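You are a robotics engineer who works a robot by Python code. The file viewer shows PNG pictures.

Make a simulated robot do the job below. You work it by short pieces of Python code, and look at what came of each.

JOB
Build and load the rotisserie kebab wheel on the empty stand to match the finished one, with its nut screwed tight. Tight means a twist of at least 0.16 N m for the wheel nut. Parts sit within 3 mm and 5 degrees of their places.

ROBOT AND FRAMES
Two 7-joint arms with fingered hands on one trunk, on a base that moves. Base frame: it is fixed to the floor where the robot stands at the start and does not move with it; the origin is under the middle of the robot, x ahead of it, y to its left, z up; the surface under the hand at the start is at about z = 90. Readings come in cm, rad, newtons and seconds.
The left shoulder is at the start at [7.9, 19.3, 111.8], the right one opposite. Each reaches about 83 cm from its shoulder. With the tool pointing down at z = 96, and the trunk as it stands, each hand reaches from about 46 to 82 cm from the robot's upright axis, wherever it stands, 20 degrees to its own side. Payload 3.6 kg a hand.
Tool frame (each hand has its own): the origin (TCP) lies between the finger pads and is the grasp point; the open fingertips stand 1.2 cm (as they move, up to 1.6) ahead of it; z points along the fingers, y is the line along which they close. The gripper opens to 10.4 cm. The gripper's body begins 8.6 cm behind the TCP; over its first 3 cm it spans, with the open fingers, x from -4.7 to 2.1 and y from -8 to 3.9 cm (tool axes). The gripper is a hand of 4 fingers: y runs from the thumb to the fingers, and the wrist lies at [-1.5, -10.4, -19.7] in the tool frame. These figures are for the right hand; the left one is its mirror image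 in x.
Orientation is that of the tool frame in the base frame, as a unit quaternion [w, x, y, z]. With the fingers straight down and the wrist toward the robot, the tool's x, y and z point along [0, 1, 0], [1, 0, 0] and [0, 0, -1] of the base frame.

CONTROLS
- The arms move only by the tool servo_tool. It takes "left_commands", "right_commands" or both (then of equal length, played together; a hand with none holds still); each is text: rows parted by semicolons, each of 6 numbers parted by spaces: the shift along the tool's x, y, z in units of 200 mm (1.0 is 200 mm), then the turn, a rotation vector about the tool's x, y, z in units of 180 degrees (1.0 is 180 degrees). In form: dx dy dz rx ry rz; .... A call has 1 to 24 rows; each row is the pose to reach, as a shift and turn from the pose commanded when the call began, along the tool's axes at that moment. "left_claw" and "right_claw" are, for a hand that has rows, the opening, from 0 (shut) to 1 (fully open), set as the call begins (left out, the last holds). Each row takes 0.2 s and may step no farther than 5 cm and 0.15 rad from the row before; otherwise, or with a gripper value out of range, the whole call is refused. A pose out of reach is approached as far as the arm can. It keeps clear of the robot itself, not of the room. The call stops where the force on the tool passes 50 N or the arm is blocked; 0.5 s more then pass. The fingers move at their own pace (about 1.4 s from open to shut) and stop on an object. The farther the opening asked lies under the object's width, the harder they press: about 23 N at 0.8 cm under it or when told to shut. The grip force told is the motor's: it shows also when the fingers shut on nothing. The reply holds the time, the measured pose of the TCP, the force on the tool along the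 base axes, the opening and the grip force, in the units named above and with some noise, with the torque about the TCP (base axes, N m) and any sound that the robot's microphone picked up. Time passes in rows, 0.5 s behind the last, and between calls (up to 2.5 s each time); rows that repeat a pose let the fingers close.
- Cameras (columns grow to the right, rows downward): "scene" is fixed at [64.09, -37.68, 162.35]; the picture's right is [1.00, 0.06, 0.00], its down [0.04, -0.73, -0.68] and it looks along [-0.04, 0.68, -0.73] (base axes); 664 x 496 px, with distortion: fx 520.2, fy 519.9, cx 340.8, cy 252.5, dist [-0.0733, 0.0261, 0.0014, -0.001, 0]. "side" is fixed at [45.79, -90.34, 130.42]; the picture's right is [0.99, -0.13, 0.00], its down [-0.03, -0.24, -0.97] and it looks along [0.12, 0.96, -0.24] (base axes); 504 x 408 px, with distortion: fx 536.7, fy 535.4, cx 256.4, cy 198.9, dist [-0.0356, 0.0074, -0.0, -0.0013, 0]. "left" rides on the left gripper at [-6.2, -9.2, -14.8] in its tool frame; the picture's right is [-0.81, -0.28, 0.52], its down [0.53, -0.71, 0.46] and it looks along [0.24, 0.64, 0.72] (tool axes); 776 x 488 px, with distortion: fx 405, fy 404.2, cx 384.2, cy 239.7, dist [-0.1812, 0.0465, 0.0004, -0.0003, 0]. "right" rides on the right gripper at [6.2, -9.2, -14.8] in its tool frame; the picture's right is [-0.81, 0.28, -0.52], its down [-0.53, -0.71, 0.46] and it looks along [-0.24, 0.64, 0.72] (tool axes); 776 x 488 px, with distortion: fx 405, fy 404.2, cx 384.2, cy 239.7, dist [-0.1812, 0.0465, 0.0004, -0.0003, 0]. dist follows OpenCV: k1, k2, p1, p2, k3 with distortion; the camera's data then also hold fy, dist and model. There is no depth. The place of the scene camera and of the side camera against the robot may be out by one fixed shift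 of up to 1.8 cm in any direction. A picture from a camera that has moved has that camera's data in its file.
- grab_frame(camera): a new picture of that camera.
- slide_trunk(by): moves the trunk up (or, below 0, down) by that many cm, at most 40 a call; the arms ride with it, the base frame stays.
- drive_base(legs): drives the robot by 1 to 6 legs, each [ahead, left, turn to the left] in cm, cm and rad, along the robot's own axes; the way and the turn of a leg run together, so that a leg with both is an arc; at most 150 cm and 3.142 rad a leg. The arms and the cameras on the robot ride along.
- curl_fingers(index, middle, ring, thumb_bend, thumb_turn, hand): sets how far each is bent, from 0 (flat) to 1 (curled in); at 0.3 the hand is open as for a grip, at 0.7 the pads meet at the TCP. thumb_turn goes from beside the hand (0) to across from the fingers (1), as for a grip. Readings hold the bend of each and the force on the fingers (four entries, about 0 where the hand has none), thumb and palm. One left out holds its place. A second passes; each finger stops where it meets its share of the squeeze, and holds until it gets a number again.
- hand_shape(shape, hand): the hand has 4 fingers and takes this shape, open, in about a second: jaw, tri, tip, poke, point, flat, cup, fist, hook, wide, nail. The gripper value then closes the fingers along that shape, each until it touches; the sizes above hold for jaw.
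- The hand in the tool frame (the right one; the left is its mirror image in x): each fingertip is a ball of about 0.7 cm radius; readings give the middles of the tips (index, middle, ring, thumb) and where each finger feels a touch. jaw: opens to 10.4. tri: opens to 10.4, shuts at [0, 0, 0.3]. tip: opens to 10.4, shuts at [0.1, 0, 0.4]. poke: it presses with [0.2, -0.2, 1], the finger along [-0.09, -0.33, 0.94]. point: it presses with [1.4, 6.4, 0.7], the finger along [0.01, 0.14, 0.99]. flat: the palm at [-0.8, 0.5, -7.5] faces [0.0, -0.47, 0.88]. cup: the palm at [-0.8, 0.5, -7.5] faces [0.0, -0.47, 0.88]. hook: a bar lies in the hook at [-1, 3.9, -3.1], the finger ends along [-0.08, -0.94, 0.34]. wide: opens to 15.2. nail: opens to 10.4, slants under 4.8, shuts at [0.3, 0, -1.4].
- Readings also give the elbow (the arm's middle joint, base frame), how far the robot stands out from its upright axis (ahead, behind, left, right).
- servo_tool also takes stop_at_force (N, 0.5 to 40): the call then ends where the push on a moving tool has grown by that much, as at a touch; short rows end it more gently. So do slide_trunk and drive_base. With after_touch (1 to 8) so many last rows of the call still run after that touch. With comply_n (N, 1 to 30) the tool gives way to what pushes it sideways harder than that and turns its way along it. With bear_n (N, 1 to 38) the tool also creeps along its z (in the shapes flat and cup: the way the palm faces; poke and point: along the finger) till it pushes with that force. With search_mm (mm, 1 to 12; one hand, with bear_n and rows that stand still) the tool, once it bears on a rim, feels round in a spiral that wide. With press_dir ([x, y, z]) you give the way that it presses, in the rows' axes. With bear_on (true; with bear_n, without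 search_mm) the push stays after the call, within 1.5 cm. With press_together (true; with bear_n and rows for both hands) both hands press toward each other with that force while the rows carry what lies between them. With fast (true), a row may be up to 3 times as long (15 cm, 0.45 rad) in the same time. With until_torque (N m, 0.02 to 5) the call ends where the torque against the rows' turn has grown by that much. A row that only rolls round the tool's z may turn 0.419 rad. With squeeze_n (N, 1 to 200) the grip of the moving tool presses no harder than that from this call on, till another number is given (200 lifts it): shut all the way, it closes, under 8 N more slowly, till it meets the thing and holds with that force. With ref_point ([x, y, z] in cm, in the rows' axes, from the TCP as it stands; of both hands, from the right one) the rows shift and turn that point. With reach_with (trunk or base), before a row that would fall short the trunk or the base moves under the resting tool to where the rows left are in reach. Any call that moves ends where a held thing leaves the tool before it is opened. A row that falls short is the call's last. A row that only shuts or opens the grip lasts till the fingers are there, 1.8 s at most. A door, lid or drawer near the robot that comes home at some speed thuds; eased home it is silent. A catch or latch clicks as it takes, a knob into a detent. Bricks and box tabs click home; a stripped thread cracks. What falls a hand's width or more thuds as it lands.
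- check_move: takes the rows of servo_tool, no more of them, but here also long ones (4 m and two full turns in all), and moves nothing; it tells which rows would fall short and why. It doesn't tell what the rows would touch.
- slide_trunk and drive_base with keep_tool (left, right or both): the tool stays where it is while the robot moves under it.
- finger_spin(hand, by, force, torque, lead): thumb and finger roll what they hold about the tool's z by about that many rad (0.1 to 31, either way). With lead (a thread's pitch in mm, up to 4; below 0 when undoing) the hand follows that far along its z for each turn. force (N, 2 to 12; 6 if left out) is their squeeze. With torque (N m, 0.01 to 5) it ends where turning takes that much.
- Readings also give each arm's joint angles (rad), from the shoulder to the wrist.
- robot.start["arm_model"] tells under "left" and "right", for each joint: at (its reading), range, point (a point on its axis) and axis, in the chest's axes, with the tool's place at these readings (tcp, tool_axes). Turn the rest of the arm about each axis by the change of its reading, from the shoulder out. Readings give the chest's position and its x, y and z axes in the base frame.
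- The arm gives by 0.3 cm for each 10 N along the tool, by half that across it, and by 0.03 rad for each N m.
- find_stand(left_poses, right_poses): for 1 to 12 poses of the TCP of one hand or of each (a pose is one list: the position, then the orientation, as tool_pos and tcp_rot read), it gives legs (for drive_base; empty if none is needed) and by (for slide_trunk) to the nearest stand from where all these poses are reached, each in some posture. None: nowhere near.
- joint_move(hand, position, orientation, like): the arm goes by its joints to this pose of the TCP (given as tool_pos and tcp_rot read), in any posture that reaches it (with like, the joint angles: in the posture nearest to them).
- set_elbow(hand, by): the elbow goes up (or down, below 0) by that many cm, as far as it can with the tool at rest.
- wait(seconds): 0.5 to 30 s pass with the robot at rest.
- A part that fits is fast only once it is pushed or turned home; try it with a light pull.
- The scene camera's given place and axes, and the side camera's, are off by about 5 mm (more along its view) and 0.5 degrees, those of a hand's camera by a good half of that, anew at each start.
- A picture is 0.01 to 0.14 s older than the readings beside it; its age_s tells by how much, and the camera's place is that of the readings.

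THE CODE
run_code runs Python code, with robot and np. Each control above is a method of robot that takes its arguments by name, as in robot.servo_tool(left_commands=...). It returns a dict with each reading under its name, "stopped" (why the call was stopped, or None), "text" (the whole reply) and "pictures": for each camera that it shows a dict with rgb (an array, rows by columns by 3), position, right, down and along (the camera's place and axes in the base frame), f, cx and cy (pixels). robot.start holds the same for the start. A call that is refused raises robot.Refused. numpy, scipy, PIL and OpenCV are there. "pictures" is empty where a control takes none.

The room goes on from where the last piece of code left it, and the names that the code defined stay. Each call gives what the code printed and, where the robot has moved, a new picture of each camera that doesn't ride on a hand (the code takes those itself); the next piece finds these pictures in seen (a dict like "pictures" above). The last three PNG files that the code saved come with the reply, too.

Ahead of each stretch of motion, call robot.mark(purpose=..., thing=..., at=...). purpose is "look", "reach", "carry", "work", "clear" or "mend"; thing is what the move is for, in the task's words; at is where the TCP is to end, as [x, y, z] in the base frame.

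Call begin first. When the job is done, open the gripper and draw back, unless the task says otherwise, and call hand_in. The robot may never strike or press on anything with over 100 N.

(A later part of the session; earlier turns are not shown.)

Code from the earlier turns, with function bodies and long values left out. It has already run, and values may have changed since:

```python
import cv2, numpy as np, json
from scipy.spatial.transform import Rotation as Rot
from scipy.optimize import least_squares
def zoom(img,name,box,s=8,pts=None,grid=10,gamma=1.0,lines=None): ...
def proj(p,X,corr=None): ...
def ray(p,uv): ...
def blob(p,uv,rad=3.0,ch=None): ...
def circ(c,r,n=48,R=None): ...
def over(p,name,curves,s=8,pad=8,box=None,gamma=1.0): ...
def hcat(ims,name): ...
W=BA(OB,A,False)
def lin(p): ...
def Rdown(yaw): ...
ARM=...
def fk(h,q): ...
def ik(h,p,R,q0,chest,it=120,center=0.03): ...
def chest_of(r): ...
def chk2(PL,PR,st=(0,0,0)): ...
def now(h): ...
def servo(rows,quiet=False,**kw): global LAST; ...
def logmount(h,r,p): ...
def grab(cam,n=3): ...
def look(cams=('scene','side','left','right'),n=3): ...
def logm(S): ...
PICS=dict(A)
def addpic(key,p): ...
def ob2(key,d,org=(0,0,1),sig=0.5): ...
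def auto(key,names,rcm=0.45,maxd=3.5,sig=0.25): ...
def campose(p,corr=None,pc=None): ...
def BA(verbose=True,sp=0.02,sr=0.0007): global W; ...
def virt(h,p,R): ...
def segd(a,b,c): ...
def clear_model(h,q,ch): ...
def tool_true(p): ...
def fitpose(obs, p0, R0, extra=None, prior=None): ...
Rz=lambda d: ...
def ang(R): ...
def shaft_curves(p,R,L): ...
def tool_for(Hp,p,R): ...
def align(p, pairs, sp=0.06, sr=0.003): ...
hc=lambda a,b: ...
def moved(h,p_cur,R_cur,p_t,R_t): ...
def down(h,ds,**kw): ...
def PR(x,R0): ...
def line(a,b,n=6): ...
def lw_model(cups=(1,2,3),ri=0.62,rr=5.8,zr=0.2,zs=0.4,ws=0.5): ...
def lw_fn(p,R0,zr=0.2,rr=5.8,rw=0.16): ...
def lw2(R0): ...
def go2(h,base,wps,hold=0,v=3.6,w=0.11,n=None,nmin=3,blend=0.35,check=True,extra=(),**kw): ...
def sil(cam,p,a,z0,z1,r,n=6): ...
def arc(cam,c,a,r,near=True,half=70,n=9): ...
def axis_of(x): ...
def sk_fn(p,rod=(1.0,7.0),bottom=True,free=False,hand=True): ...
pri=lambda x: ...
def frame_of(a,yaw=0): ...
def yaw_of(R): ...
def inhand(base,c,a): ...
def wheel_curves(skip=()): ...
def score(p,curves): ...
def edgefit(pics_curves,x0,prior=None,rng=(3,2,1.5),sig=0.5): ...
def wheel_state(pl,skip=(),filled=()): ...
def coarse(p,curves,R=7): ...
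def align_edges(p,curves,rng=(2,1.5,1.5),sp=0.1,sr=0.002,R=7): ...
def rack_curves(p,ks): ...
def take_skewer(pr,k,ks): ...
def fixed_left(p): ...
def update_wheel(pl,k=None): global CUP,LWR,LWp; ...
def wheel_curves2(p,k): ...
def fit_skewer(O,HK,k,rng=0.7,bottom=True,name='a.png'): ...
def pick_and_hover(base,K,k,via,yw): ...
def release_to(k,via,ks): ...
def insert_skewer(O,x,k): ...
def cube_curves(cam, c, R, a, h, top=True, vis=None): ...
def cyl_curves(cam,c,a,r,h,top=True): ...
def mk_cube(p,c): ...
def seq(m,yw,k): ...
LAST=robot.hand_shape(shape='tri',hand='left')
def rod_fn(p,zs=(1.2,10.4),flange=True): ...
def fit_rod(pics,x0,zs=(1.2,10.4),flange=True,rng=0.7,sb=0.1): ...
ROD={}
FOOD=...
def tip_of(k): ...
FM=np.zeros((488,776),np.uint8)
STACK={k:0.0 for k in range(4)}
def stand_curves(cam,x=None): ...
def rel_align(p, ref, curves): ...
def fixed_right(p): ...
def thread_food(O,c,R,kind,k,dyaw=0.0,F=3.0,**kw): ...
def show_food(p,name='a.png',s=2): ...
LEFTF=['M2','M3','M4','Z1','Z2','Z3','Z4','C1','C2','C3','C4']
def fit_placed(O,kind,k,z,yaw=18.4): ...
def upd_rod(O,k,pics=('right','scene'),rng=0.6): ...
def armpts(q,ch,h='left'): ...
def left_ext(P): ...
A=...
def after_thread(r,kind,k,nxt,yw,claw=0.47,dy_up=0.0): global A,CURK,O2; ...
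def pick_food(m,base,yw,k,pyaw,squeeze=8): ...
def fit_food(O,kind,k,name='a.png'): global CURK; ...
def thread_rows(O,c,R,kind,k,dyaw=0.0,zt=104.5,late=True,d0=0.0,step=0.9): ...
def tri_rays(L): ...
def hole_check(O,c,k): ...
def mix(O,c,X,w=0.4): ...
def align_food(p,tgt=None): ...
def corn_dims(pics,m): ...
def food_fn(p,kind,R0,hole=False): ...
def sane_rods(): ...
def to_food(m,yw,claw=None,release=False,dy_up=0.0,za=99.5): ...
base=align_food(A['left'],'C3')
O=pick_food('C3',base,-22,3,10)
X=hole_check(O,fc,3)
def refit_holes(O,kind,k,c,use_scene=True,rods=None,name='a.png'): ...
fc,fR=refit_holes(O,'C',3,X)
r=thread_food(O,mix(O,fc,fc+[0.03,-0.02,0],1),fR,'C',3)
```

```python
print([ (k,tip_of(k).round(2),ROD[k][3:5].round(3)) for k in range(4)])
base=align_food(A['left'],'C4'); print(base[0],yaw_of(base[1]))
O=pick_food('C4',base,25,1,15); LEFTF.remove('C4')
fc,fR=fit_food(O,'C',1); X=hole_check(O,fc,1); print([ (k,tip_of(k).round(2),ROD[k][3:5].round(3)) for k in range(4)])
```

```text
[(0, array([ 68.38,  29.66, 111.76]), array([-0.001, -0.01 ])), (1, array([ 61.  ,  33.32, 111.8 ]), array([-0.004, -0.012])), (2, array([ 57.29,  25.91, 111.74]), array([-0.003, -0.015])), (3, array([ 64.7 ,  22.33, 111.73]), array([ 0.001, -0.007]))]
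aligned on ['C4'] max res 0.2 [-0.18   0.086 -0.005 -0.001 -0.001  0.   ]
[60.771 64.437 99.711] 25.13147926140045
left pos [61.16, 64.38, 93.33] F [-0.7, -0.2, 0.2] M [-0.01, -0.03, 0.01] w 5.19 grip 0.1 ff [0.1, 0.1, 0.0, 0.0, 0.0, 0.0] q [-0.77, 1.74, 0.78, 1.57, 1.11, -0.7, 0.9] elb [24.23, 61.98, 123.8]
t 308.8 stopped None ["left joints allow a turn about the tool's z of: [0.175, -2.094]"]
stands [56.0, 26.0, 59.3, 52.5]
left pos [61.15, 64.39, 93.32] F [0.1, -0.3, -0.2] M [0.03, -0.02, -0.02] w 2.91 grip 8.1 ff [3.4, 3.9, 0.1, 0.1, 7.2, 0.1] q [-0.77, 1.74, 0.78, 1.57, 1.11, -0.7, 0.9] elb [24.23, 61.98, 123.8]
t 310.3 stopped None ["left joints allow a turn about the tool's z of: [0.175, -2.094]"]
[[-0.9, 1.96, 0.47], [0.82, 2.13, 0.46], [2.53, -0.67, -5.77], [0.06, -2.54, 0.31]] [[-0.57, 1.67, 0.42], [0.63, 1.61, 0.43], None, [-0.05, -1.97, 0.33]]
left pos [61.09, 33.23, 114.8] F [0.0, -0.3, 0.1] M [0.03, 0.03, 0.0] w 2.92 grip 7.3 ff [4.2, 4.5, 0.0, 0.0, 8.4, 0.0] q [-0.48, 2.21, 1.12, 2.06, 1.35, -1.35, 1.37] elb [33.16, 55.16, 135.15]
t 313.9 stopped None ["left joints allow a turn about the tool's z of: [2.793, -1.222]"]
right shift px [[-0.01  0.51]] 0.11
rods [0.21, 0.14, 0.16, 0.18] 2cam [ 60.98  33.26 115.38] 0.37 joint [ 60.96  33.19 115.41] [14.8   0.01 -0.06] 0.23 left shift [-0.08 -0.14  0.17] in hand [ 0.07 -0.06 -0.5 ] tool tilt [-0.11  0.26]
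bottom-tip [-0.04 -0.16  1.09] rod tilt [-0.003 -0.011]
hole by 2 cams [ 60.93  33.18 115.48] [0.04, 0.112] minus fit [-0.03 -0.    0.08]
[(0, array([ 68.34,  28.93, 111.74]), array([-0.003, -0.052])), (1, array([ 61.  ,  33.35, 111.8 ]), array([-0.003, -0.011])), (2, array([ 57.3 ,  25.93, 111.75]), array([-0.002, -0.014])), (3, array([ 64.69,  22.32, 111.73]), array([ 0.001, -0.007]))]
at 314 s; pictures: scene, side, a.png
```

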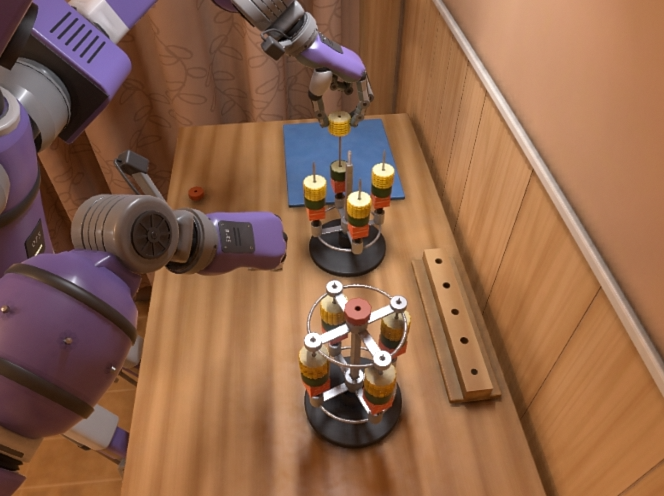

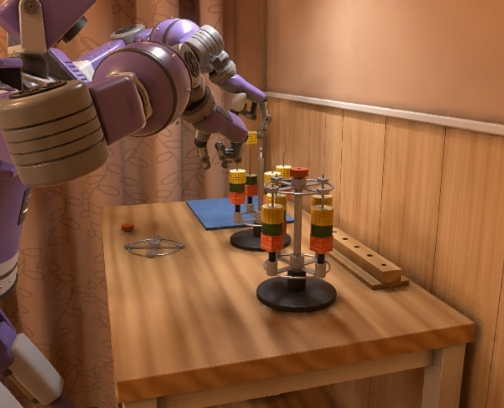

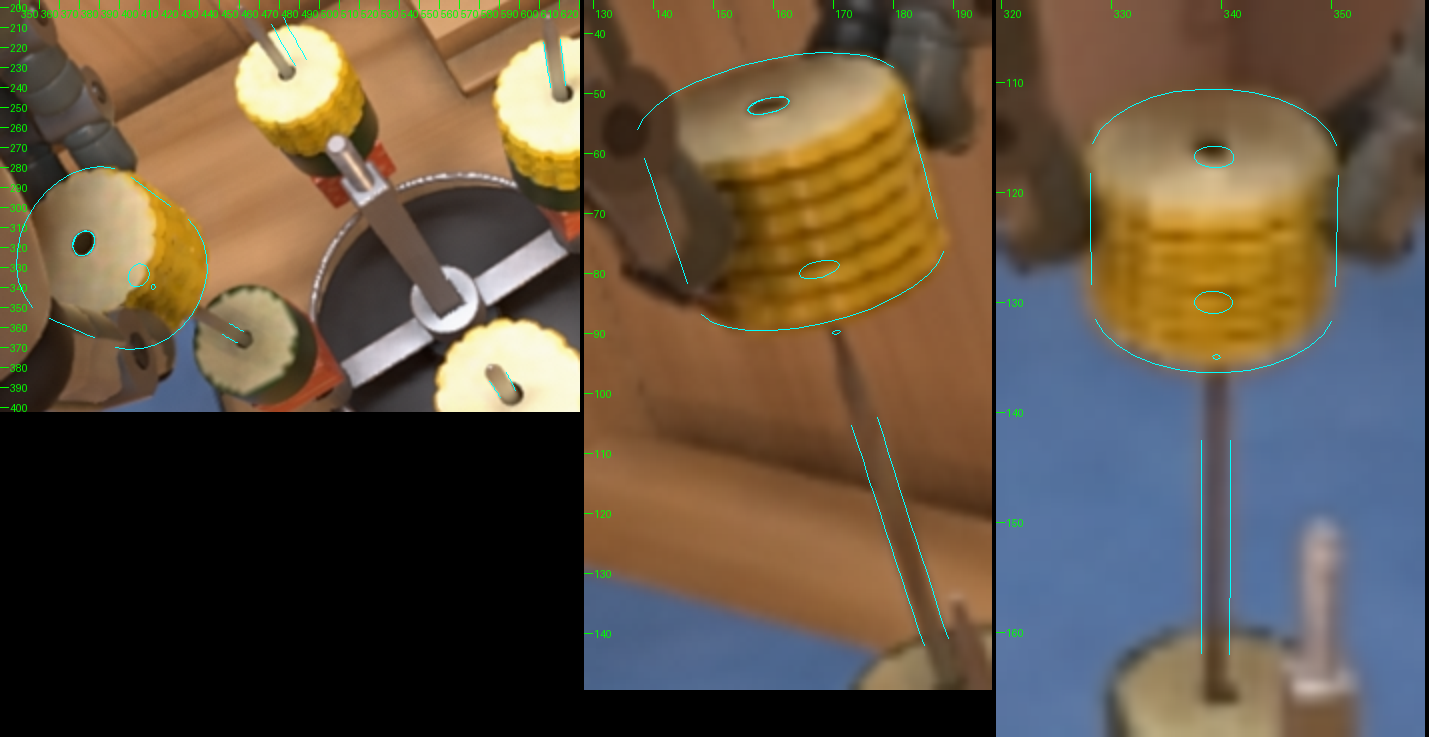

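```python
sane_rods()
r=thread_food(O,fc,fR,'C',1)
O2=look(('left','right','scene','side'))
hcat([zoom(O2['right'],None,(100,0,380,310),3,grid=0),zoom(O2['left'],None,(300,150,700,488),2,grid=0)],'a.png')
print({k:W[k].round(2).tolist() for k in ['T0','Txm','Txp','Typ','Tym','nut','Rnut','stand','Stop']})
print(LAST['text'])
```

```text
reset rod 0
corr [0.03 0.12 0.  ] end [ 61.09  33.35 107.32]
left pos [61.12, 33.34, 107.4] F [-0.4, -0.3, -0.1] M [-0.01, 0.02, 0.04] w 2.7 grip 7.7 ff [3.4, 4.2, 0.0, 0.1, 7.9, 0.0] q [-0.62, 2.19, 1.04, 2.13, 1.14, -1.26, 1.5] elb [34.46, 55.31, 132.53]
t 317.6 stopped None ["left joints allow a turn about the tool's z of: [2.967, -1.222]"]
{'T0': [38.44, 26.82, 91.7], 'Txm': [32.67, 27.32, 90.98], 'Txp': [44.24, 26.29, 90.98], 'Typ': [38.97, 32.61, 90.98], 'Tym': [37.94, 21.02, 90.97], 'nut': [31.03, 40.55, 91.89], 'Rnut': [65.07, -3.01, 113.49], 'stand': [62.83, 27.98, 94.74], 'Stop': [82.66, 0.96, 112.17]}
t: 317.6
left_tool_pos: [61.12, 33.34, 107.4]
left_tcp_rot: [-0.003, 0.611, 0.792, 0.005]
left_ft_force: [-0.4, -0.3, -0.1]
left_moment: [-0.01, 0.02, 0.04]
left_width: 2.7
left_grip_force: 7.7
left_shape: tri
left_bend: [0.6, 0.6, 1.0, 0.58, 1.0]
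left_finger forces: [3.4, 4.2, 0.0, 0.1, 7.9, 0.0]
left_fingertips: [[-0.9, 1.97, 0.47], [0.89, 1.92, 0.45], [2.5, -0.4, -6.48], [0.06, -2.54, 0.31]]
left_touch: [[-0.72, 1.45, 0.4], [0.75, 1.55, 0.39], -, [-0.05, -2.0, 0.25]]
left_joint angles: [-0.618, 2.192, 1.037, 2.129, 1.145, -1.262, 1.501]
left_elbow: [34.46, 55.31, 132.53]
right_tool_pos: [51.49, 5.54, 113.01]
right_tcp_rot: [-0.203, 0.587, 0.768, 0.156]
right_ft_force: [-0.7, 0.5, -0.5]
right_moment: [0.03, -0.01, 0.02]
right_width: 1.78
right_grip_force: 0.0
right_shape: tip
right_bend: [0.61, 0.93, 0.95, 0.62, 1.0]
right_finger forces: [0.0, 0.0, 0.0, 0.1, 0.1, 0.0]
right_fingertips: [[0.08, 1.68, 0.45], [-0.91, -0.41, -4.66], [-2.48, -0.73, -5.55], [-0.07, -1.79, 0.27]]
right_joint angles: [1.95, 1.114, -1.304, 2.351, -1.73, 1.021, -1.908]
right_elbow: [32.89, -33.74, 123.28]
left joints allow a turn about the tool's z of: [2.967, -1.222]
trunk travel left (down, up): [-45.7, 7.9]
robot x, y, heading: [10.86, 12.19, -0.001]
stands out: [55.5, 26.0, 50.4, 52.5]
chest position: [14.71, 12.28, 123.62]
chest axes: [[0.9255, 0.0001, -0.3787], [-0.0001, 1.0, 0.0], [0.3787, 0.0001, 0.9255]]
at 318 s; pictures: scene, side, a.png
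```

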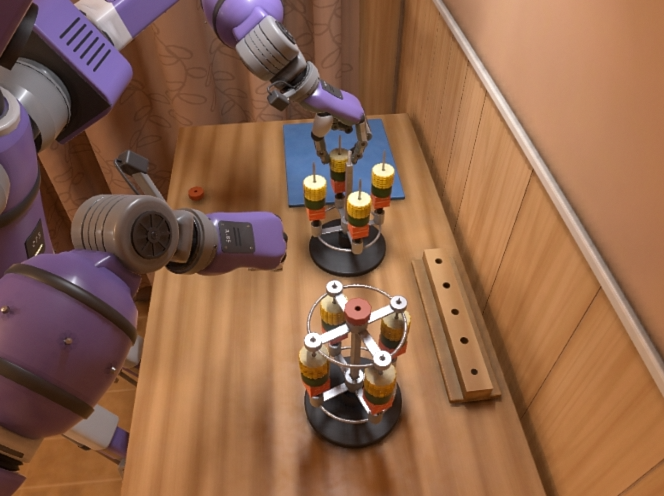

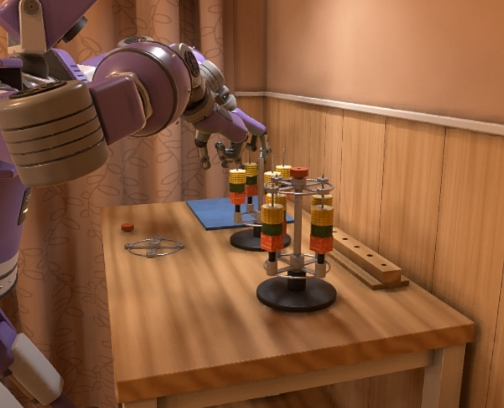

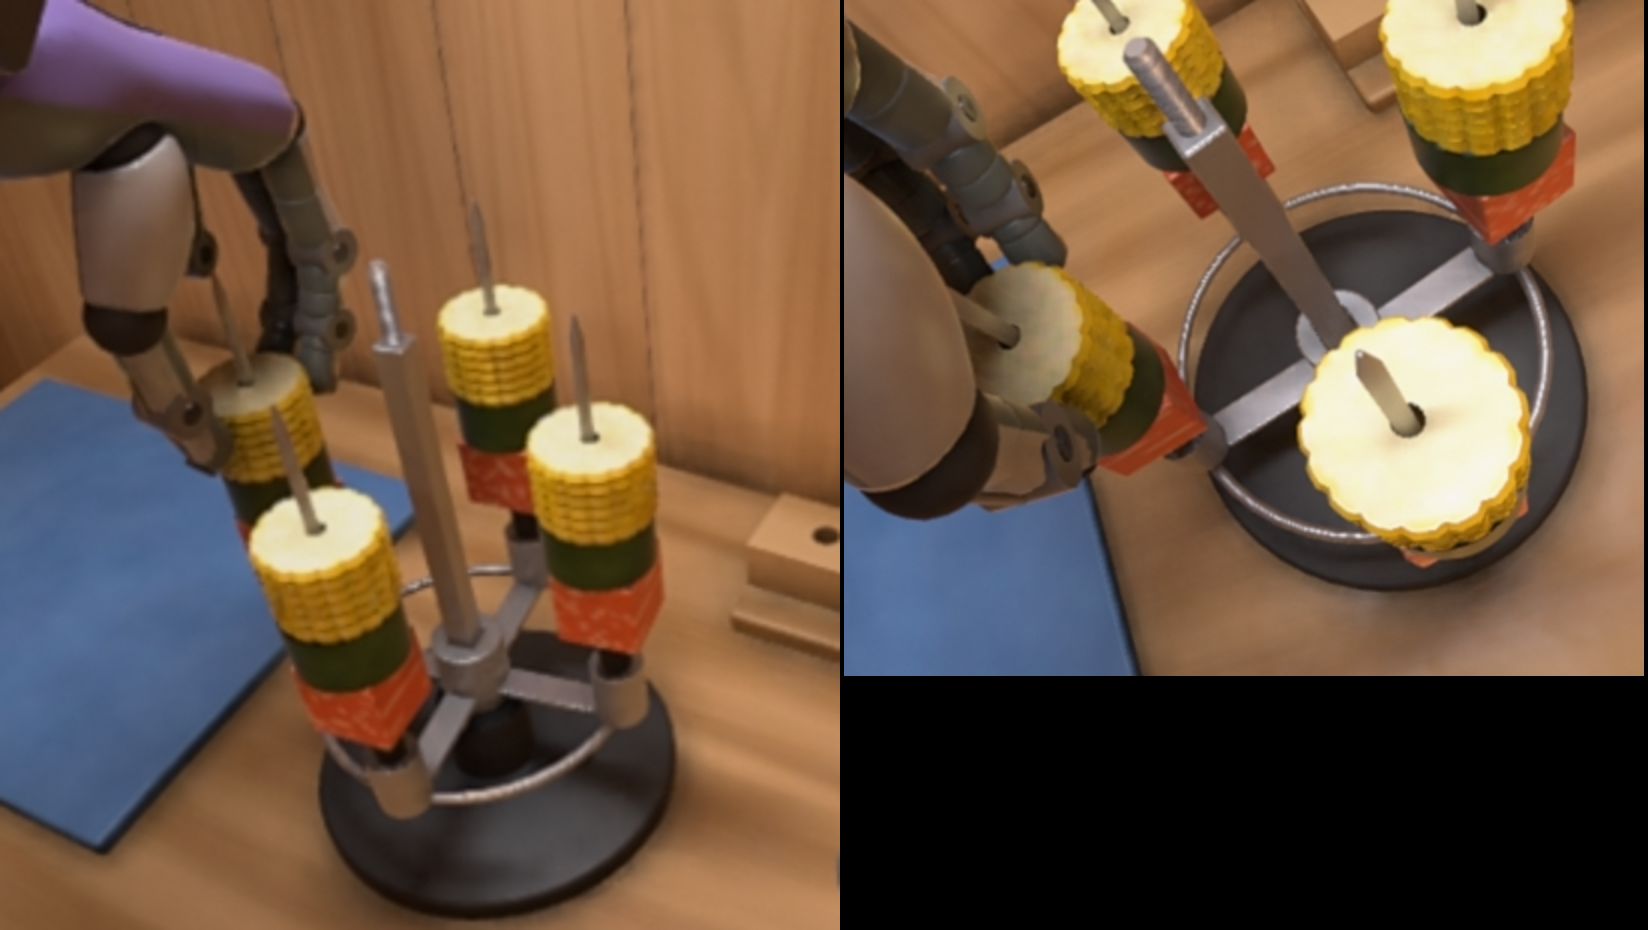

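```python
print(list(PICS.keys()))
T0=W['T0']; N0=W['nut']; AX=np.array([62.85,27.9])
def q_of(R):
    q=Rot.from_matrix(R).as_quat(); return [q[3],q[0],q[1],q[2]]
PRw=[([*T0[:2],99],Rdown(40)),([*T0[:2],91.3],Rdown(40)),([*T0[:2],100],Rdown(40)),([48,27,115],Rdown(55)),([*AX,115.5],Rdown(63.4)),([*AX,111.2],Rdown(63.4))]
for ny in (-40,-20):
  PLn=[([*N0[:2],99],Rdown(ny)),([*N0[:2],91.4],Rdown(ny)),([*N0[:2],100],Rdown(ny)),([48,35,116],Rdown(-30)),([*AX,116],Rdown(-30)),([*AX,112.8],Rdown(-30))]
  print(robot.find_stand(left_poses=[list(map(float,p))+q_of(R) for p,R in PLn],right_poses=[list(map(float,p))+q_of(R) for p,R in PRw]))
for st in [(0,0,0),(-6,0,0),(-9,0,0),(-9,4,0),(-12,0,0),(-12,4,0),(-15,4,0)]:
    print(st,'R:',chk2(None,PRw,st)); print('   L:',chk2(PLn,None,st))
```

```text
['scene', 'side', 'left', 'right', 'Bl', 'Br', 'Cl', 'Cr', 'Dl', 'Fl', 'Fr', 'Gr', 'Mr', 'Ml', 'Ql', 'Qr', 'C1l', 'C1r', 'C1s']
{'stopped': None, 'text': 'legs: [[0.0, -7.5, 0.0], [0.0, 0.0, 0.262]]\nby: 0.0', 'legs': [[0.0, -7.5, 0.0], [0.0, 0.0, 0.262]], 'by': 0.0, 'pictures': {}}
{'stopped': None, 'text': 'legs: [[0.0, -7.5, 0.0], [0.0, 0.0, 0.524]]\nby: 0.0', 'legs': [[0.0, -7.5, 0.0], [0.0, 0.0, 0.524]], 'by': 0.0, 'pictures': {}}
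(0, 0, 0) R: right hand would fall short: row 4, 5, 6 (row 4: the arm would meet the other arm; short by 15.1 cm and 0.227 rad; another posture
   L: left hand would fall short: row 1, 2, 3, 4 (row 1: joint 4 at its end (1 is at the shoulder); short by 21.1 cm and 0.401 rad; anot
(-6, 0, 0) R: right hand would fall short: row 4, 5, 6 (row 4: the arm would meet the other arm; short by 3.6 cm and 0.052 rad; another posture 
   L: left hand would fall short: row 1, 2, 3, 4 (row 1: joint 4 at its end (1 is at the shoulder); short by 14.7 cm and 0.332 rad; anot
(-9, 0, 0) R: right hand would fall short: row 5, 6 (row 5: joint 7 at its end (1 is at the shoulder); short by 6.9 cm and 0.07 rad; another pos
   L: left hand would fall short: row 1, 2, 3, 4 (row 1: joint 4 at its end (1 is at the shoulder); short by 11.2 cm and 0.279 rad; anot
(-9, 4, 0) R: right hand would fall short: row 5, 6 (row 5: joint 7 at its end (1 is at the shoulder); short by 7.0 cm and 0.07 rad; another pos
   L: left hand would fall short: row 1, 2, 3, 4 (row 1: joint 4 at its end (1 is at the shoulder); short by 11.6 cm and 0.297 rad; anot
(-12, 0, 0) R: right hand would fall short: row 5, 6 (row 5: joint 7 at its end (1 is at the shoulder); short by 9.1 cm and 0.087 rad; no clear p
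   L: left hand would fall short: row 1, 2, 3, 4 (row 1: joint 4 at its end (1 is at the shoulder); short by 6.5 cm and 0.175 rad; anoth
(-12, 4, 0) R: right hand would fall short: row 5, 6 (row 5: joint 7 at its end (1 is at the shoulder); short by 9.2 cm and 0.087 rad; another po
   L: left hand would fall short: row 1, 2, 3, 4 (row 1: joint 4 at its end (1 is at the shoulder); short by 8.1 cm and 0.244 rad; anoth
(-15, 4, 0) R: right hand would fall short: row 5, 6 (row 5: joint 7 at its end (1 is at the shoulder); short by 11.3 cm and 0.122 rad; no clear 
   L: left hand would fall short: row 1, 2, 3 (row 1: joint 4 at its end (1 is at the shoulder); short by 3.7 cm and 0.122 rad; another
at 318 s; pictures: scene, side
```

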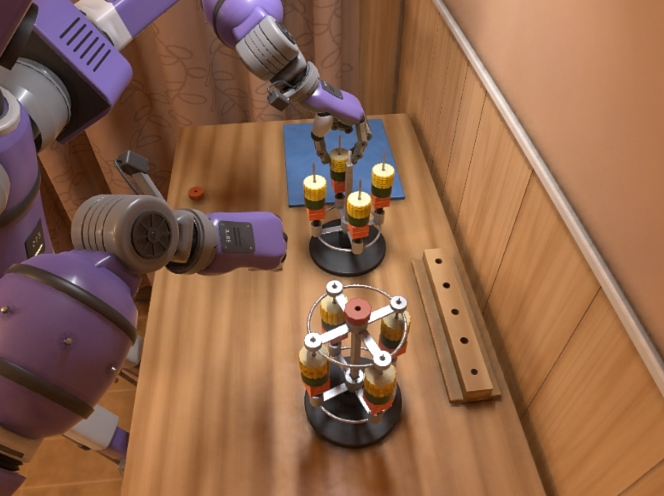

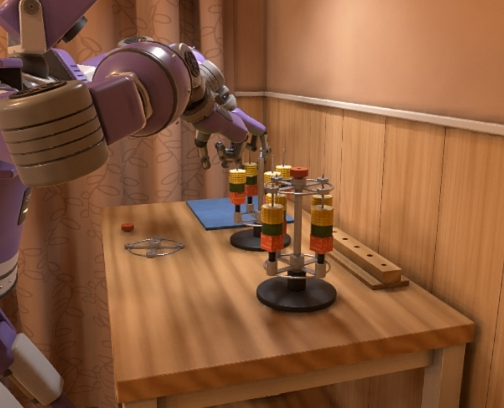

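```python
ch=chest_of(LAST); qr=np.array(LAST['right_joint angles']); ql=np.array(LAST['left_joint angles'])
print(ARM['right']['rng'].round(2).tolist())
def ikpath(h,poses,q0,ch,off=(0,0,0)):
    q=q0.copy(); out=[]
    c2=(ch[0]+np.array(off,float),ch[1])
    for p,R in poses:
        q,e1,e2,mg,P=ik(h,p,R,q,c2); out.append((round(e1,1),round(e2,2),round(mg.min(),2),int(mg.argmin())+1))
    return out,q
for off in [(0,0,0),(-5,0,0),(-9,0,0),(0,0,5)]:
    print(off)
    for py in (40,-50):
        for ty in (63.4,-26.6):
            o,q=ikpath('right',[([*T0[:2],99],Rdown(py)),([*T0[:2],91.3],Rdown(py)),([48,27,115],Rdown((py+ty)/2)),([*AX,115.5],Rdown(ty)),([*AX,111.2],Rdown(ty))],qr,ch,off); print('  wheel R',py,ty,o,q.round(2))
    for ny in (40,60,80,100):
        o,q=ikpath('right',[([*N0[:2],99],Rdown(ny)),([*N0[:2],91.4],Rdown(ny))],qr,ch,off); print('  nut R',ny,o,q.round(2))
for ny in (40,60,80,100):
    print(ny,chk2(None,[([45,20,108],Rdown(40)),([*N0[:2],99],Rdown(ny)),([*N0[:2],91.4],Rdown(ny))]))
```

```text
64(0.06), np.float64(0.01), 2), (np.float64(0.0), np.float64(0.0), np.float64(0.39), 2), (np.float64(0.1), np.float64(0.02), np.float64(0.01), 7), (np.float64(0.0), np.float64(0.0), np.float64(0.02), 7)] [ 2.07  0.13 -1.46  1.36 -1.59  1.08 -2.99]
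  wheel R -50 -26.6 [(np.float64(2.4), np.float64(0.06), np.float64(0.01), 2), (np.float64(2.3), np.float64(0.06), np.float64(0.01), 2), (np.float64(0.0), np.float64(0.0), np.float64(0.14), 2), (np.float64(0.0), np.float64(0.0), np.float64(0.14), 2), (np.float64(0.0), np.float64(0.0), np.float64(0.15), 2)] [ 2.33 -0.26 -1.78  1.17 -1.74  1.62 -1.3 ]
  nut R 40 [(np.float64(5.4), np.float64(0.11), np.float64(0.01), 2), (np.float64(3.4), np.float64(0.06), np.float64(0.01), 2)] [ 1.57 -0.39 -1.83  1.8  -2.57  1.59 -1.55]
  nut R 60 [(np.float64(0.5), np.float64(0.01), np.float64(0.01), 2), (np.float64(0.0), np.float64(0.0), np.float64(0.02), 2)] [ 1.72 -0.38 -1.86  1.85 -2.48  1.27 -1.77]
  nut R 80 [(np.float64(0.0), np.float64(0.0), np.float64(0.08), 2), (np.float64(0.0), np.float64(0.0), np.float64(0.1), 2)] [ 1.74 -0.3  -1.84  1.83 -2.35  1.01 -2.17]
  nut R 100 [(np.float64(0.0), np.float64(0.0), np.float64(0.11), 2), (np.float64(0.0), np.float64(0.0), np.float64(0.09), 2)] [ 1.9  -0.31 -1.91  1.74 -2.02  0.67 -2.61]
(-5, 0, 0)
  wheel R 40 63.4 [(np.float64(0.0), np.float64(0.0), np.float64(0.33), 4), (np.float64(0.0), np.float64(0.0), np.float64(0.35), 5), (np.float64(0.0), np.float64(0.0), np.float64(0.62), 2), (np.float64(0.9), np.float64(0.25), np.float64(0.01), 7), (np.float64(0.9), np.float64(0.22), np.float64(0.01), 7)] [ 2.02  0.03 -1.38  1.06 -1.56  1.13 -2.99]
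  wheel R 40 -26.6 [(np.float64(0.0), np.float64(0.0), np.float64(0.33), 4), (np.float64(0.0), np.float64(0.0), np.float64(0.35), 5), (np.float64(0.0), np.float64(0.0), np.float64(0.42), 2), (np.float64(0.0), np.float64(0.0), np.float64(0.05), 2), (np.float64(0.0), np.float64(0.0), np.float64(0.07), 2)] [ 2.26 -0.33 -1.76  0.88 -1.82  1.58 -1.5 ]
  wheel R -50 63.4 [(np.float64(0.7), np.float64(0.02), np.float64(0.01), 2), (np.float64(1.0), np.float64(0.02), np.float64(0.01), 2), (np.float64(0.0), np.float64(0.0), np.float64(0.42), 2), (np.float64(0.9), np.float64(0.25), np.float64(0.01), 7), (np.float64(0.9), np.float64(0.22), np.float64(0.01), 7)] [ 2.02  0.03 -1.38  1.06 -1.56  1.13 -2.99]
  wheel R -50 -26.6 [(np.float64(0.7), np.float64(0.02), np.float64(0.01), 2), (np.float64(1.0), np.float64(0.02), np.float64(0.01), 2), (np.float64(0.0), np.float64(0.0), np.float64(0.14), 2), (np.float64(0.0), np.float64(0.0), np.float64(0.05), 2), (np.float64(0.0), np.float64(0.0), np.float64(0.07), 2)] [ 2.26 -0.33 -1.76  0.88 -1.82  1.58 -1.5 ]
  nut R 40 [(np.float64(1.5), np.float64(0.03), np.float64(0.01), 2), (np.float64(0.9), np.float64(0.02), np.float64(0.01), 2)] [ 1.74 -0.39 -1.85  1.74 -2.46  1.41 -1.54]
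  nut R 60 [(np.float64(0.0), np.float64(0.0), np.float64(0.08), 2), (np.float64(0.0), np.float64(0.0), np.float64(0.09), 2)] [ 1.76 -0.31 -1.84  1.77 -2.42  1.15 -1.87]
  nut R 80 [(np.float64(0.0), np.float64(0.0), np.float64(0.15), 2), (np.float64(0.0), np.float64(0.0), np.float64(0.15), 2)] [ 1.81 -0.26 -1.85  1.74 -2.24  0.87 -2.28]
  nut R 100 [(np.float64(0.0), np.float64(0.0), np.float64(0.11), 7), (np.float64(0.0), np.float64(0.0), np.float64(0.13), 2)] [ 1.92 -0.27 -1.92  1.63 -1.82  0.61 -2.85]
(-9, 0, 0)
  wheel R 40 63.4 [(np.float64(0.0), np.float64(0.0), np.float64(0.43), 4), (np.float64(0.0), np.float64(0.0), np.float64(0.39), 5), (np.float64(0.0), np.float64(0.0), np.float64(0.51), 7), (np.float64(2.0), np.float64(0.53), np.float64(0.01), 7), (np.float64(1.8), np.float64(0.48), np.float64(0.01), 7)] [ 2.02 -0.13 -1.28  0.68 -1.56  1.17 -2.99]
  wheel R 40 -26.6 [(np.float64(0.0), np.float64(0.0), np.float64(0.43), 4), (np.float64(0.0), np.float64(0.0), np.float64(0.39), 5), (np.float64(0.0), np.float64(0.0), np.float64(0.42), 2), (np.float64(7.3), np.float64(0.12), np.float64(0.01), 2), (np.float64(4.3), np.float64(0.07), np.float64(0.01), 2)] [ 2.17 -0.39 -1.7   0.49 -1.92  1.53 -1.74]
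  wheel R -50 63.4 [(np.float64(0.0), np.float64(0.0), np.float64(0.02), 2), (np.float64(0.2), np.float64(0.0), np.float64(0.01), 2), (np.float64(0.0), np.float64(0.0), np.float64(0.42), 2), (np.float64(2.0), np.float64(0.53), np.float64(0.01), 7), (np.float64(1.8), np.float64(0.48), np.float64(0.01), 7)] [ 2.02 -0.13 -1.28  0.68 -1.56  1.17 -2.99]
  wheel R -50 -26.6 [(np.float64(0.0), np.float64(0.0), np.float64(0.02), 2), (np.float64(0.2), np.float64(0.0), np.float64(0.01), 2), (np.float64(0.0), np.float64(0.0), np.float64(0.13), 2), (np.float64(7.3), np.float64(0.12), np.float64(0.01), 2), (np.float64(4.3), np.float64(0.07), np.float64(0.01), 2)] [ 2.17 -0.39 -1.7   0.49 -1.92  1.53 -1.74]
  nut R 40 [(np.float64(0.0), np.float64(0.0), np.float64(0.03), 2), (np.float64(0.0), np.float64(0.0), np.float64(0.03), 2)] [ 1.8  -0.37 -1.86  1.68 -2.41  1.29 -1.59]
  nut R 60 [(np.float64(0.0), np.float64(0.0), np.float64(0.13), 2), (np.float64(0.0), np.float64(0.0), np.float64(0.13), 2)] [ 1.79 -0.27 -1.83  1.7  -2.36  1.06 -1.97]
  nut R 80 [(np.float64(0.0), np.float64(0.0), np.float64(0.19), 2), (np.float64(0.0), np.float64(0.0), np.float64(0.17), 2)] [ 1.87 -0.23 -1.87  1.64 -2.12  0.77 -2.4 ]
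  nut R 100 [(np.float64(0.4), np.float64(0.09), np.float64(0.01), 7), (np.float64(0.4), np.float64(0.09), np.float64(0.01), 7)] [ 1.93 -0.25 -1.92  1.52 -1.62  0.58 -2.99]
(0, 0, 5)
  wheel R 40 63.4 [(np.float64(0.0), np.float64(0.0), np.float64(0.26), 4), (np.float64(0.0), np.float64(0.0), np.float64(0.18), 5), (np.float64(0.0), np.float64(0.0), np.float64(0.49), 4), (np.float64(0.0), np.float64(0.0), np.float64(0.02), 7), (np.float64(0.0), np.float64(0.0), np.float64(0.04), 7)] [ 2.02  0.14 -1.56  1.4  -1.62  0.97 -2.96]
  wheel R 40 -26.6 [(np.float64(0.0), np.float64(0.0), np.float64(0.26), 4), (np.float64(0.0), np.float64(0.0), np.float64(0.18), 5), (np.float64(0.0), np.float64(0.0), np.float64(0.37), 2), (np.float64(0.0), np.float64(0.0), np.float64(0.15), 2), (np.float64(0.0), np.float64(0.0), np.float64(0.15), 2)] [ 2.24 -0.26 -1.81  1.2  -1.82  1.59 -1.23]
  wheel R -50 63.4 [(np.float64(2.5), np.float64(0.06), np.float64(0.01), 2), (np.float64(1.9), np.float64(0.04), np.float64(0.01), 2), (np.float64(0.0), np.float64(0.0), np.float64(0.37), 2), (np.float64(0.0), np.float64(0.0), np.float64(0.02), 7), (np.float64(0.0), np.float64(0.0), np.float64(0.04), 7)] [ 2.02  0.14 -1.56  1.4  -1.62  0.97 -2.96]
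  wheel R -50 -26.6 [(np.float64(2.5), np.float64(0.06), np.float64(0.01), 2), (np.float64(1.9), np.float64(0.04), np.float64(0.01), 2), (np.float64(0.0), np.float64(0.0), np.float64(0.11), 2), (np.float64(0.0), np.float64(0.0), np.float64(0.15), 2), (np.float64(0.0), np.float64(0.0), np.float64(0.15), 2)] [ 2.24 -0.26 -1.81  1.2  -1.82  1.59 -1.23]
  nut R 40 [(np.float64(4.3), np.float64(0.08), np.float64(0.01), 2), (np.float64(2.0), np.float64(0.03), np.float64(0.01), 2)] [ 1.43 -0.39 -1.92  1.72 -2.7   1.53 -1.58]
  nut R 60 [(np.float64(0.1), np.float64(0.0), np.float64(0.01), 2), (np.float64(0.0), np.float64(0.0), np.float64(0.05), 2)] [ 1.55 -0.36 -1.93  1.77 -2.61  1.24 -1.82]
  nut R 80 [(np.float64(0.0), np.float64(0.0), np.float64(0.09), 2), (np.float64(0.0), np.float64(0.0), np.float64(0.11), 2)] [ 1.59 -0.29 -1.91  1.75 -2.47  0.98 -2.22]
  nut R 100 [(np.float64(0.0), np.float64(0.0), np.float64(0.09), 2), (np.float64(0.0), np.float64(0.0), np.float64(0.08), 2)] [ 1.77 -0.32 -1.99  1.66 -2.12  0.64 -2.62]
40 right hand would fall short: row 2, 3 (row 2: the arm would meet the other arm; short by 18.7 cm and 0.0 rad; another posture of t
60 right hand would fall short: row 2, 3 (row 2: the arm would meet the other arm; short by 17.0 cm and 0.227 rad; another posture of
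80 right hand would fall short: row 2, 3 (row 2: the arm would meet the other arm; short by 14.0 cm and 0.367 rad; another posture of
100 every row is in reach
at 318 s; pictures: scene, side
```

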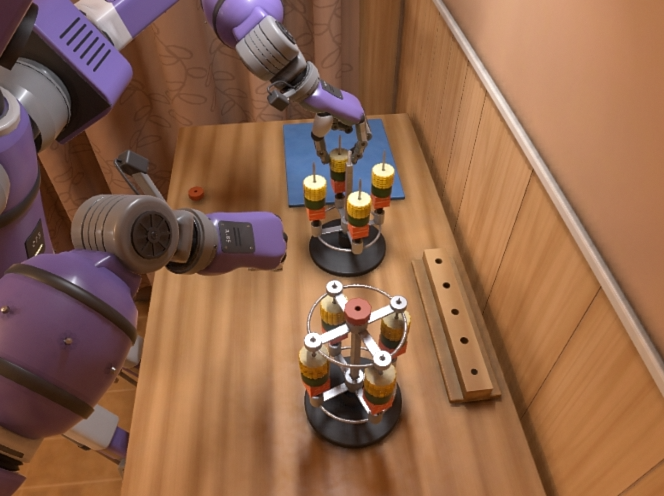

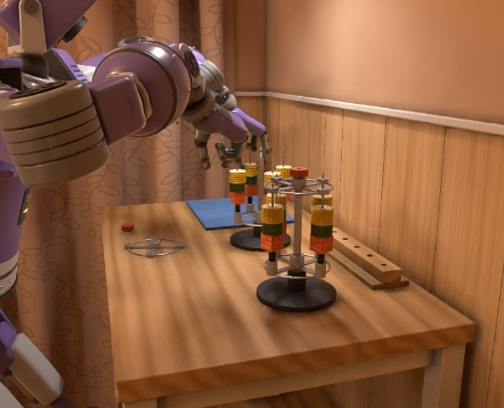

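```python
for ty in (45,52,57,63.4,68,72):
    q,e1,e2,mg,P=ik('right',[*AX,113],Rdown(ty),[2.07,0.13,-1.46,1.36,-1.59,1.08,-2.9],ch); print(ty,round(e1,2),round(e2,3),q.round(2),mg.min().round(2),clear_model('right',q,ch))
hcat([zoom(PICS['C1l'],None,(620,0,776,190),5,grid=0),zoom(PICS['C1r'],None,(30,355,190,488),5,grid=0)],'a.png')
s0=robot.start['pictures']
hcat([zoom(s0['scene']['rgb'],None,(305,205,390,280),7,grid=0),zoom(O2['scene'],None,(180,178,212,208),14,grid=0),zoom(O2['side'],None,(112,215,144,240),14,grid=0)],'b.png')
hcat([zoom(O2['scene'],None,(295,270,420,390),7,grid=0),zoom(O2['side'],None,(255,155,345,235),9,grid=0)],'c.png')
```

```text
45 0.0 0.0 [ 2.19  0.12 -1.56  1.44 -1.71  1.1  -2.52] 0.49 (array([15.6, 15.3, 16.6, 16.1]), array([ 47.1,  -7.8, 130.1]))
52 0.0 0.0 [ 2.16  0.13 -1.52  1.41 -1.65  1.08 -2.69] 0.31 (array([14.7, 14.5, 15.8, 15.3]), array([ 47.2,  -8.1, 129.2]))
57 0.0 0.0 [ 2.13  0.13 -1.48  1.39 -1.61  1.09 -2.83] 0.18 (array([14. , 13.9, 15.1, 14.6]), array([ 47.4,  -8.1, 128.4]))
63.4 0.01 0.004 [ 2.09  0.12 -1.43  1.34 -1.57  1.11 -2.99] 0.01 (array([12.9, 13.1, 14. , 13.5]), array([ 47.6,  -7.9, 127.2]))
68 0.48 0.125 [ 2.04  0.11 -1.36  1.31 -1.56  1.16 -2.99] 0.01 (array([12. , 12.4, 13.1, 12.4]), array([ 47.7,  -7.5, 126.1]))
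72 0.88 0.229 [ 2.    0.09 -1.3   1.27 -1.56  1.2  -2.99] 0.01 (array([11.1, 11.8, 12.3, 11.5]), array([ 47.8,  -7. , 125.1]))
at 318 s; pictures: a.png, b.png, c.png
```

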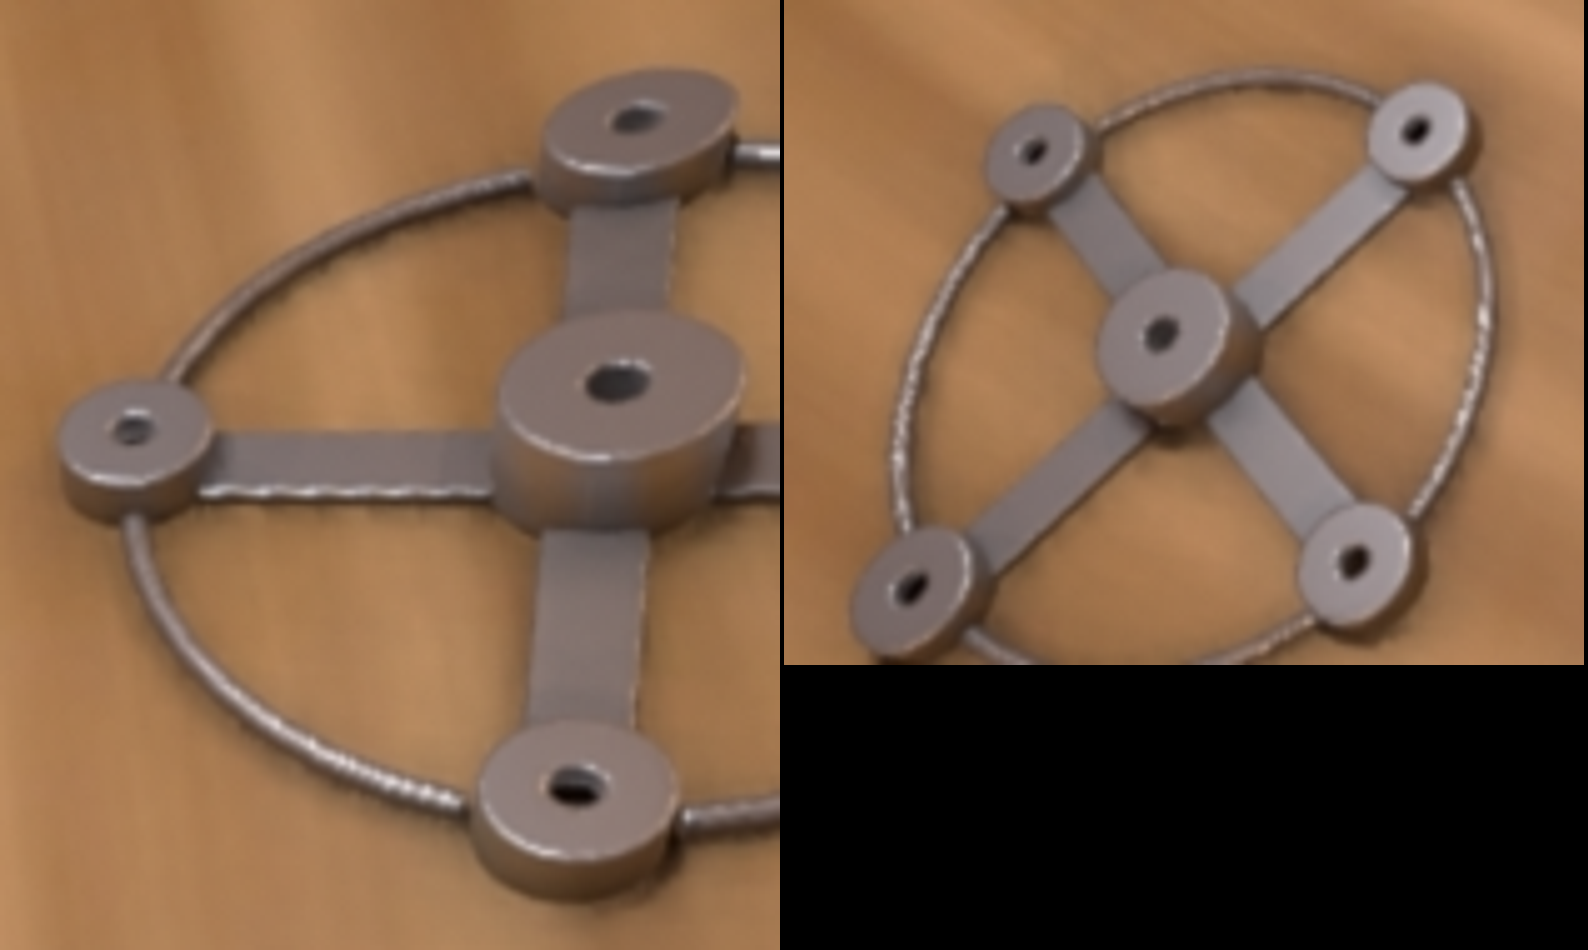

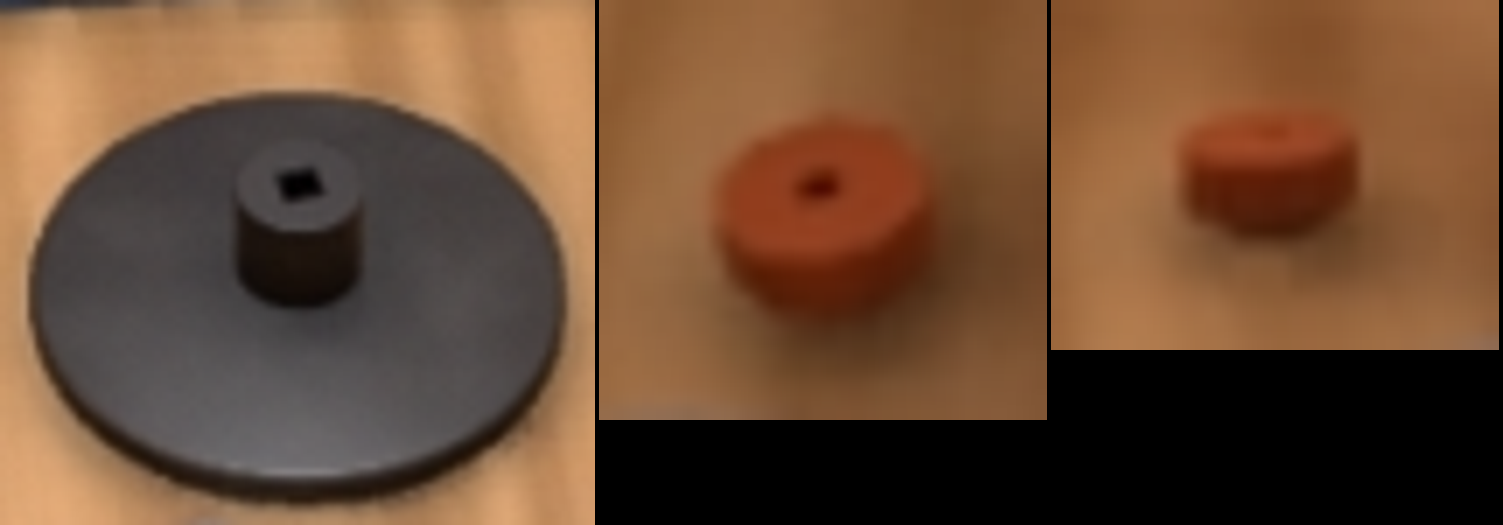

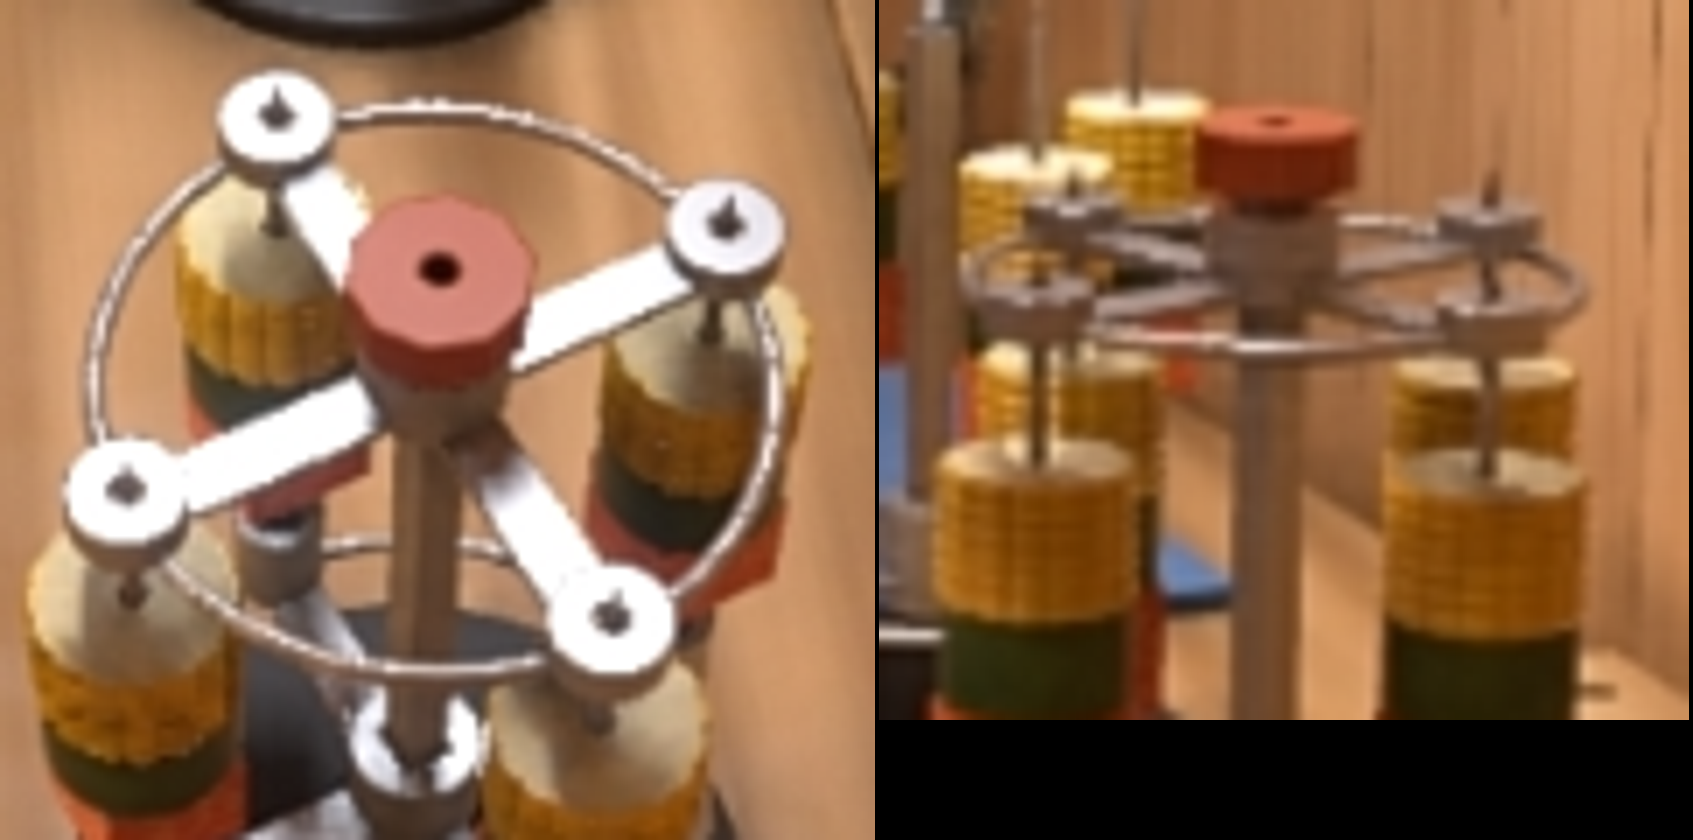

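```python
def ik_fix(h,p,R,q0,chest,j,val):
    cp,cR=chest; p=cR.T@(np.array(p)-cp); R=cR.T@R; fr=[i for i in range(7) if i!=j]
    def res(z):
        q=np.zeros(7); q[fr]=z; q[j]=val; x,Rx,_,_=fk(h,q); return np.r_[(p-x)/30,Rot.from_matrix(R@Rx.T).as_rotvec()]
    s=least_squares(res,np.array(q0)[fr]); q=np.zeros(7); q[fr]=s.x; q[j]=val; lo,hi=ARM[h]['rng'].T
    return q,np.linalg.norm(s.fun),np.minimum(q-lo,hi-q),armpts(q,chest,h)
for ty in (63.4,-26.6):
  for z in (115,111.5):
    print(ty,z); q=np.array([2.09,0.12,-1.43,1.34,-1.57,1.11,-2.99]) if ty>0 else np.array([2.33,-0.26,-1.78,1.17,-1.74,1.62,-1.3])
    for v in (-2.2,-1.9,-1.6,-1.3,-1.0):
        qq,e,mg,P=ik_fix('right',[*AX,z],Rdown(ty),q,ch,2,v); print('   ',qq.round(2),round(e,3),mg.min().round(2),int(mg.argmin())+1,P[3].round(0),clear_model('right',qq,ch)[0].min())
```

```text
63.4 115
    [ 2.64 -0.01 -2.2   1.32 -0.57  0.64 -3.37] 0.0 -0.37 7 [ 42.  -4. 141.] 21.3
    [ 2.45  0.08 -1.9   1.32 -1.03  0.8  -3.13] 0.0 -0.13 7 [ 45.  -7. 137.] 19.4
    [ 2.25  0.12 -1.6   1.32 -1.36  1.01 -3.03] 0.0 -0.02 7 [ 47.  -8. 132.] 16.5
    [ 2.05  0.1  -1.3   1.32 -1.64  1.22 -3.01] 0.0 -0.01 7 [ 48.  -7. 126.] 12.6
    [ 1.86  0.01 -1.    1.32 -1.9   1.44 -3.06] 0.0 -0.05 7 [ 48.  -5. 121.] 8.5
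63.4 111.5
    [ 2.57 -0.01 -2.2   1.36 -0.67  0.57 -3.31] 0.0 -0.31 7 [ 43.  -4. 139.] 18.5
    [ 2.38  0.1  -1.9   1.36 -1.14  0.76 -3.07] 0.0 -0.07 7 [ 46.  -7. 135.] 16.4
    [ 2.17  0.13 -1.6   1.36 -1.45  0.97 -2.99] 0.0 0.01 7 [ 47.  -8. 129.] 13.5
    [ 1.96  0.11 -1.3   1.36 -1.71  1.2  -3.  ] 0.0 0.01 7 [ 48.  -8. 124.] 9.9
    [ 1.77  0.02 -1.    1.36 -1.97  1.42 -3.06] 0.0 -0.06 7 [ 48.  -5. 118.] 6.3
-26.6 115
    [ 2.71 -0.39 -2.2   1.12 -1.15  1.31 -1.41] 0.0 0.01 2 [ 38.   7. 141.] 28.8
    [ 2.51 -0.29 -1.9   1.12 -1.51  1.54 -1.36] 0.0 0.11 2 [ 42.   5. 137.] 25.3
    [ 2.3  -0.25 -1.6   1.12 -1.86  1.76 -1.38] 0.0 0.15 2 [ 44.   4. 133.] 19.9
    [ 2.08 -0.28 -1.3   1.12 -2.24  1.96 -1.49] 0.0 0.04 6 [ 45.   4. 127.] 15.2
    [ 1.88 -0.36 -1.    1.12 -2.68  2.11 -1.69] 0.0 -0.1 6 [ 45.   6. 122.] 12.8
-26.6 111.5
    [ 2.65 -0.39 -2.2   1.16 -1.22  1.28 -1.33] 0.0 0.01 2 [ 39.   7. 139.] 26.6
    [ 2.43 -0.28 -1.9   1.16 -1.59  1.53 -1.29] 0.0 0.12 2 [ 43.   4. 135.] 23.1
    [ 2.21 -0.24 -1.6   1.16 -1.94  1.76 -1.34] 0.0 0.16 2 [ 45.   3. 130.] 17.3
    [ 1.98 -0.27 -1.3   1.16 -2.32  1.96 -1.47] 0.0 0.05 6 [ 46.   4. 124.] 12.8
    [ 1.76 -0.36 -1.    1.16 -2.78  2.1  -1.7 ] 0.0 -0.09 6 [ 45.   6. 119.] 11.4
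at 318 s; pictures: none, as the robot has not moved
```

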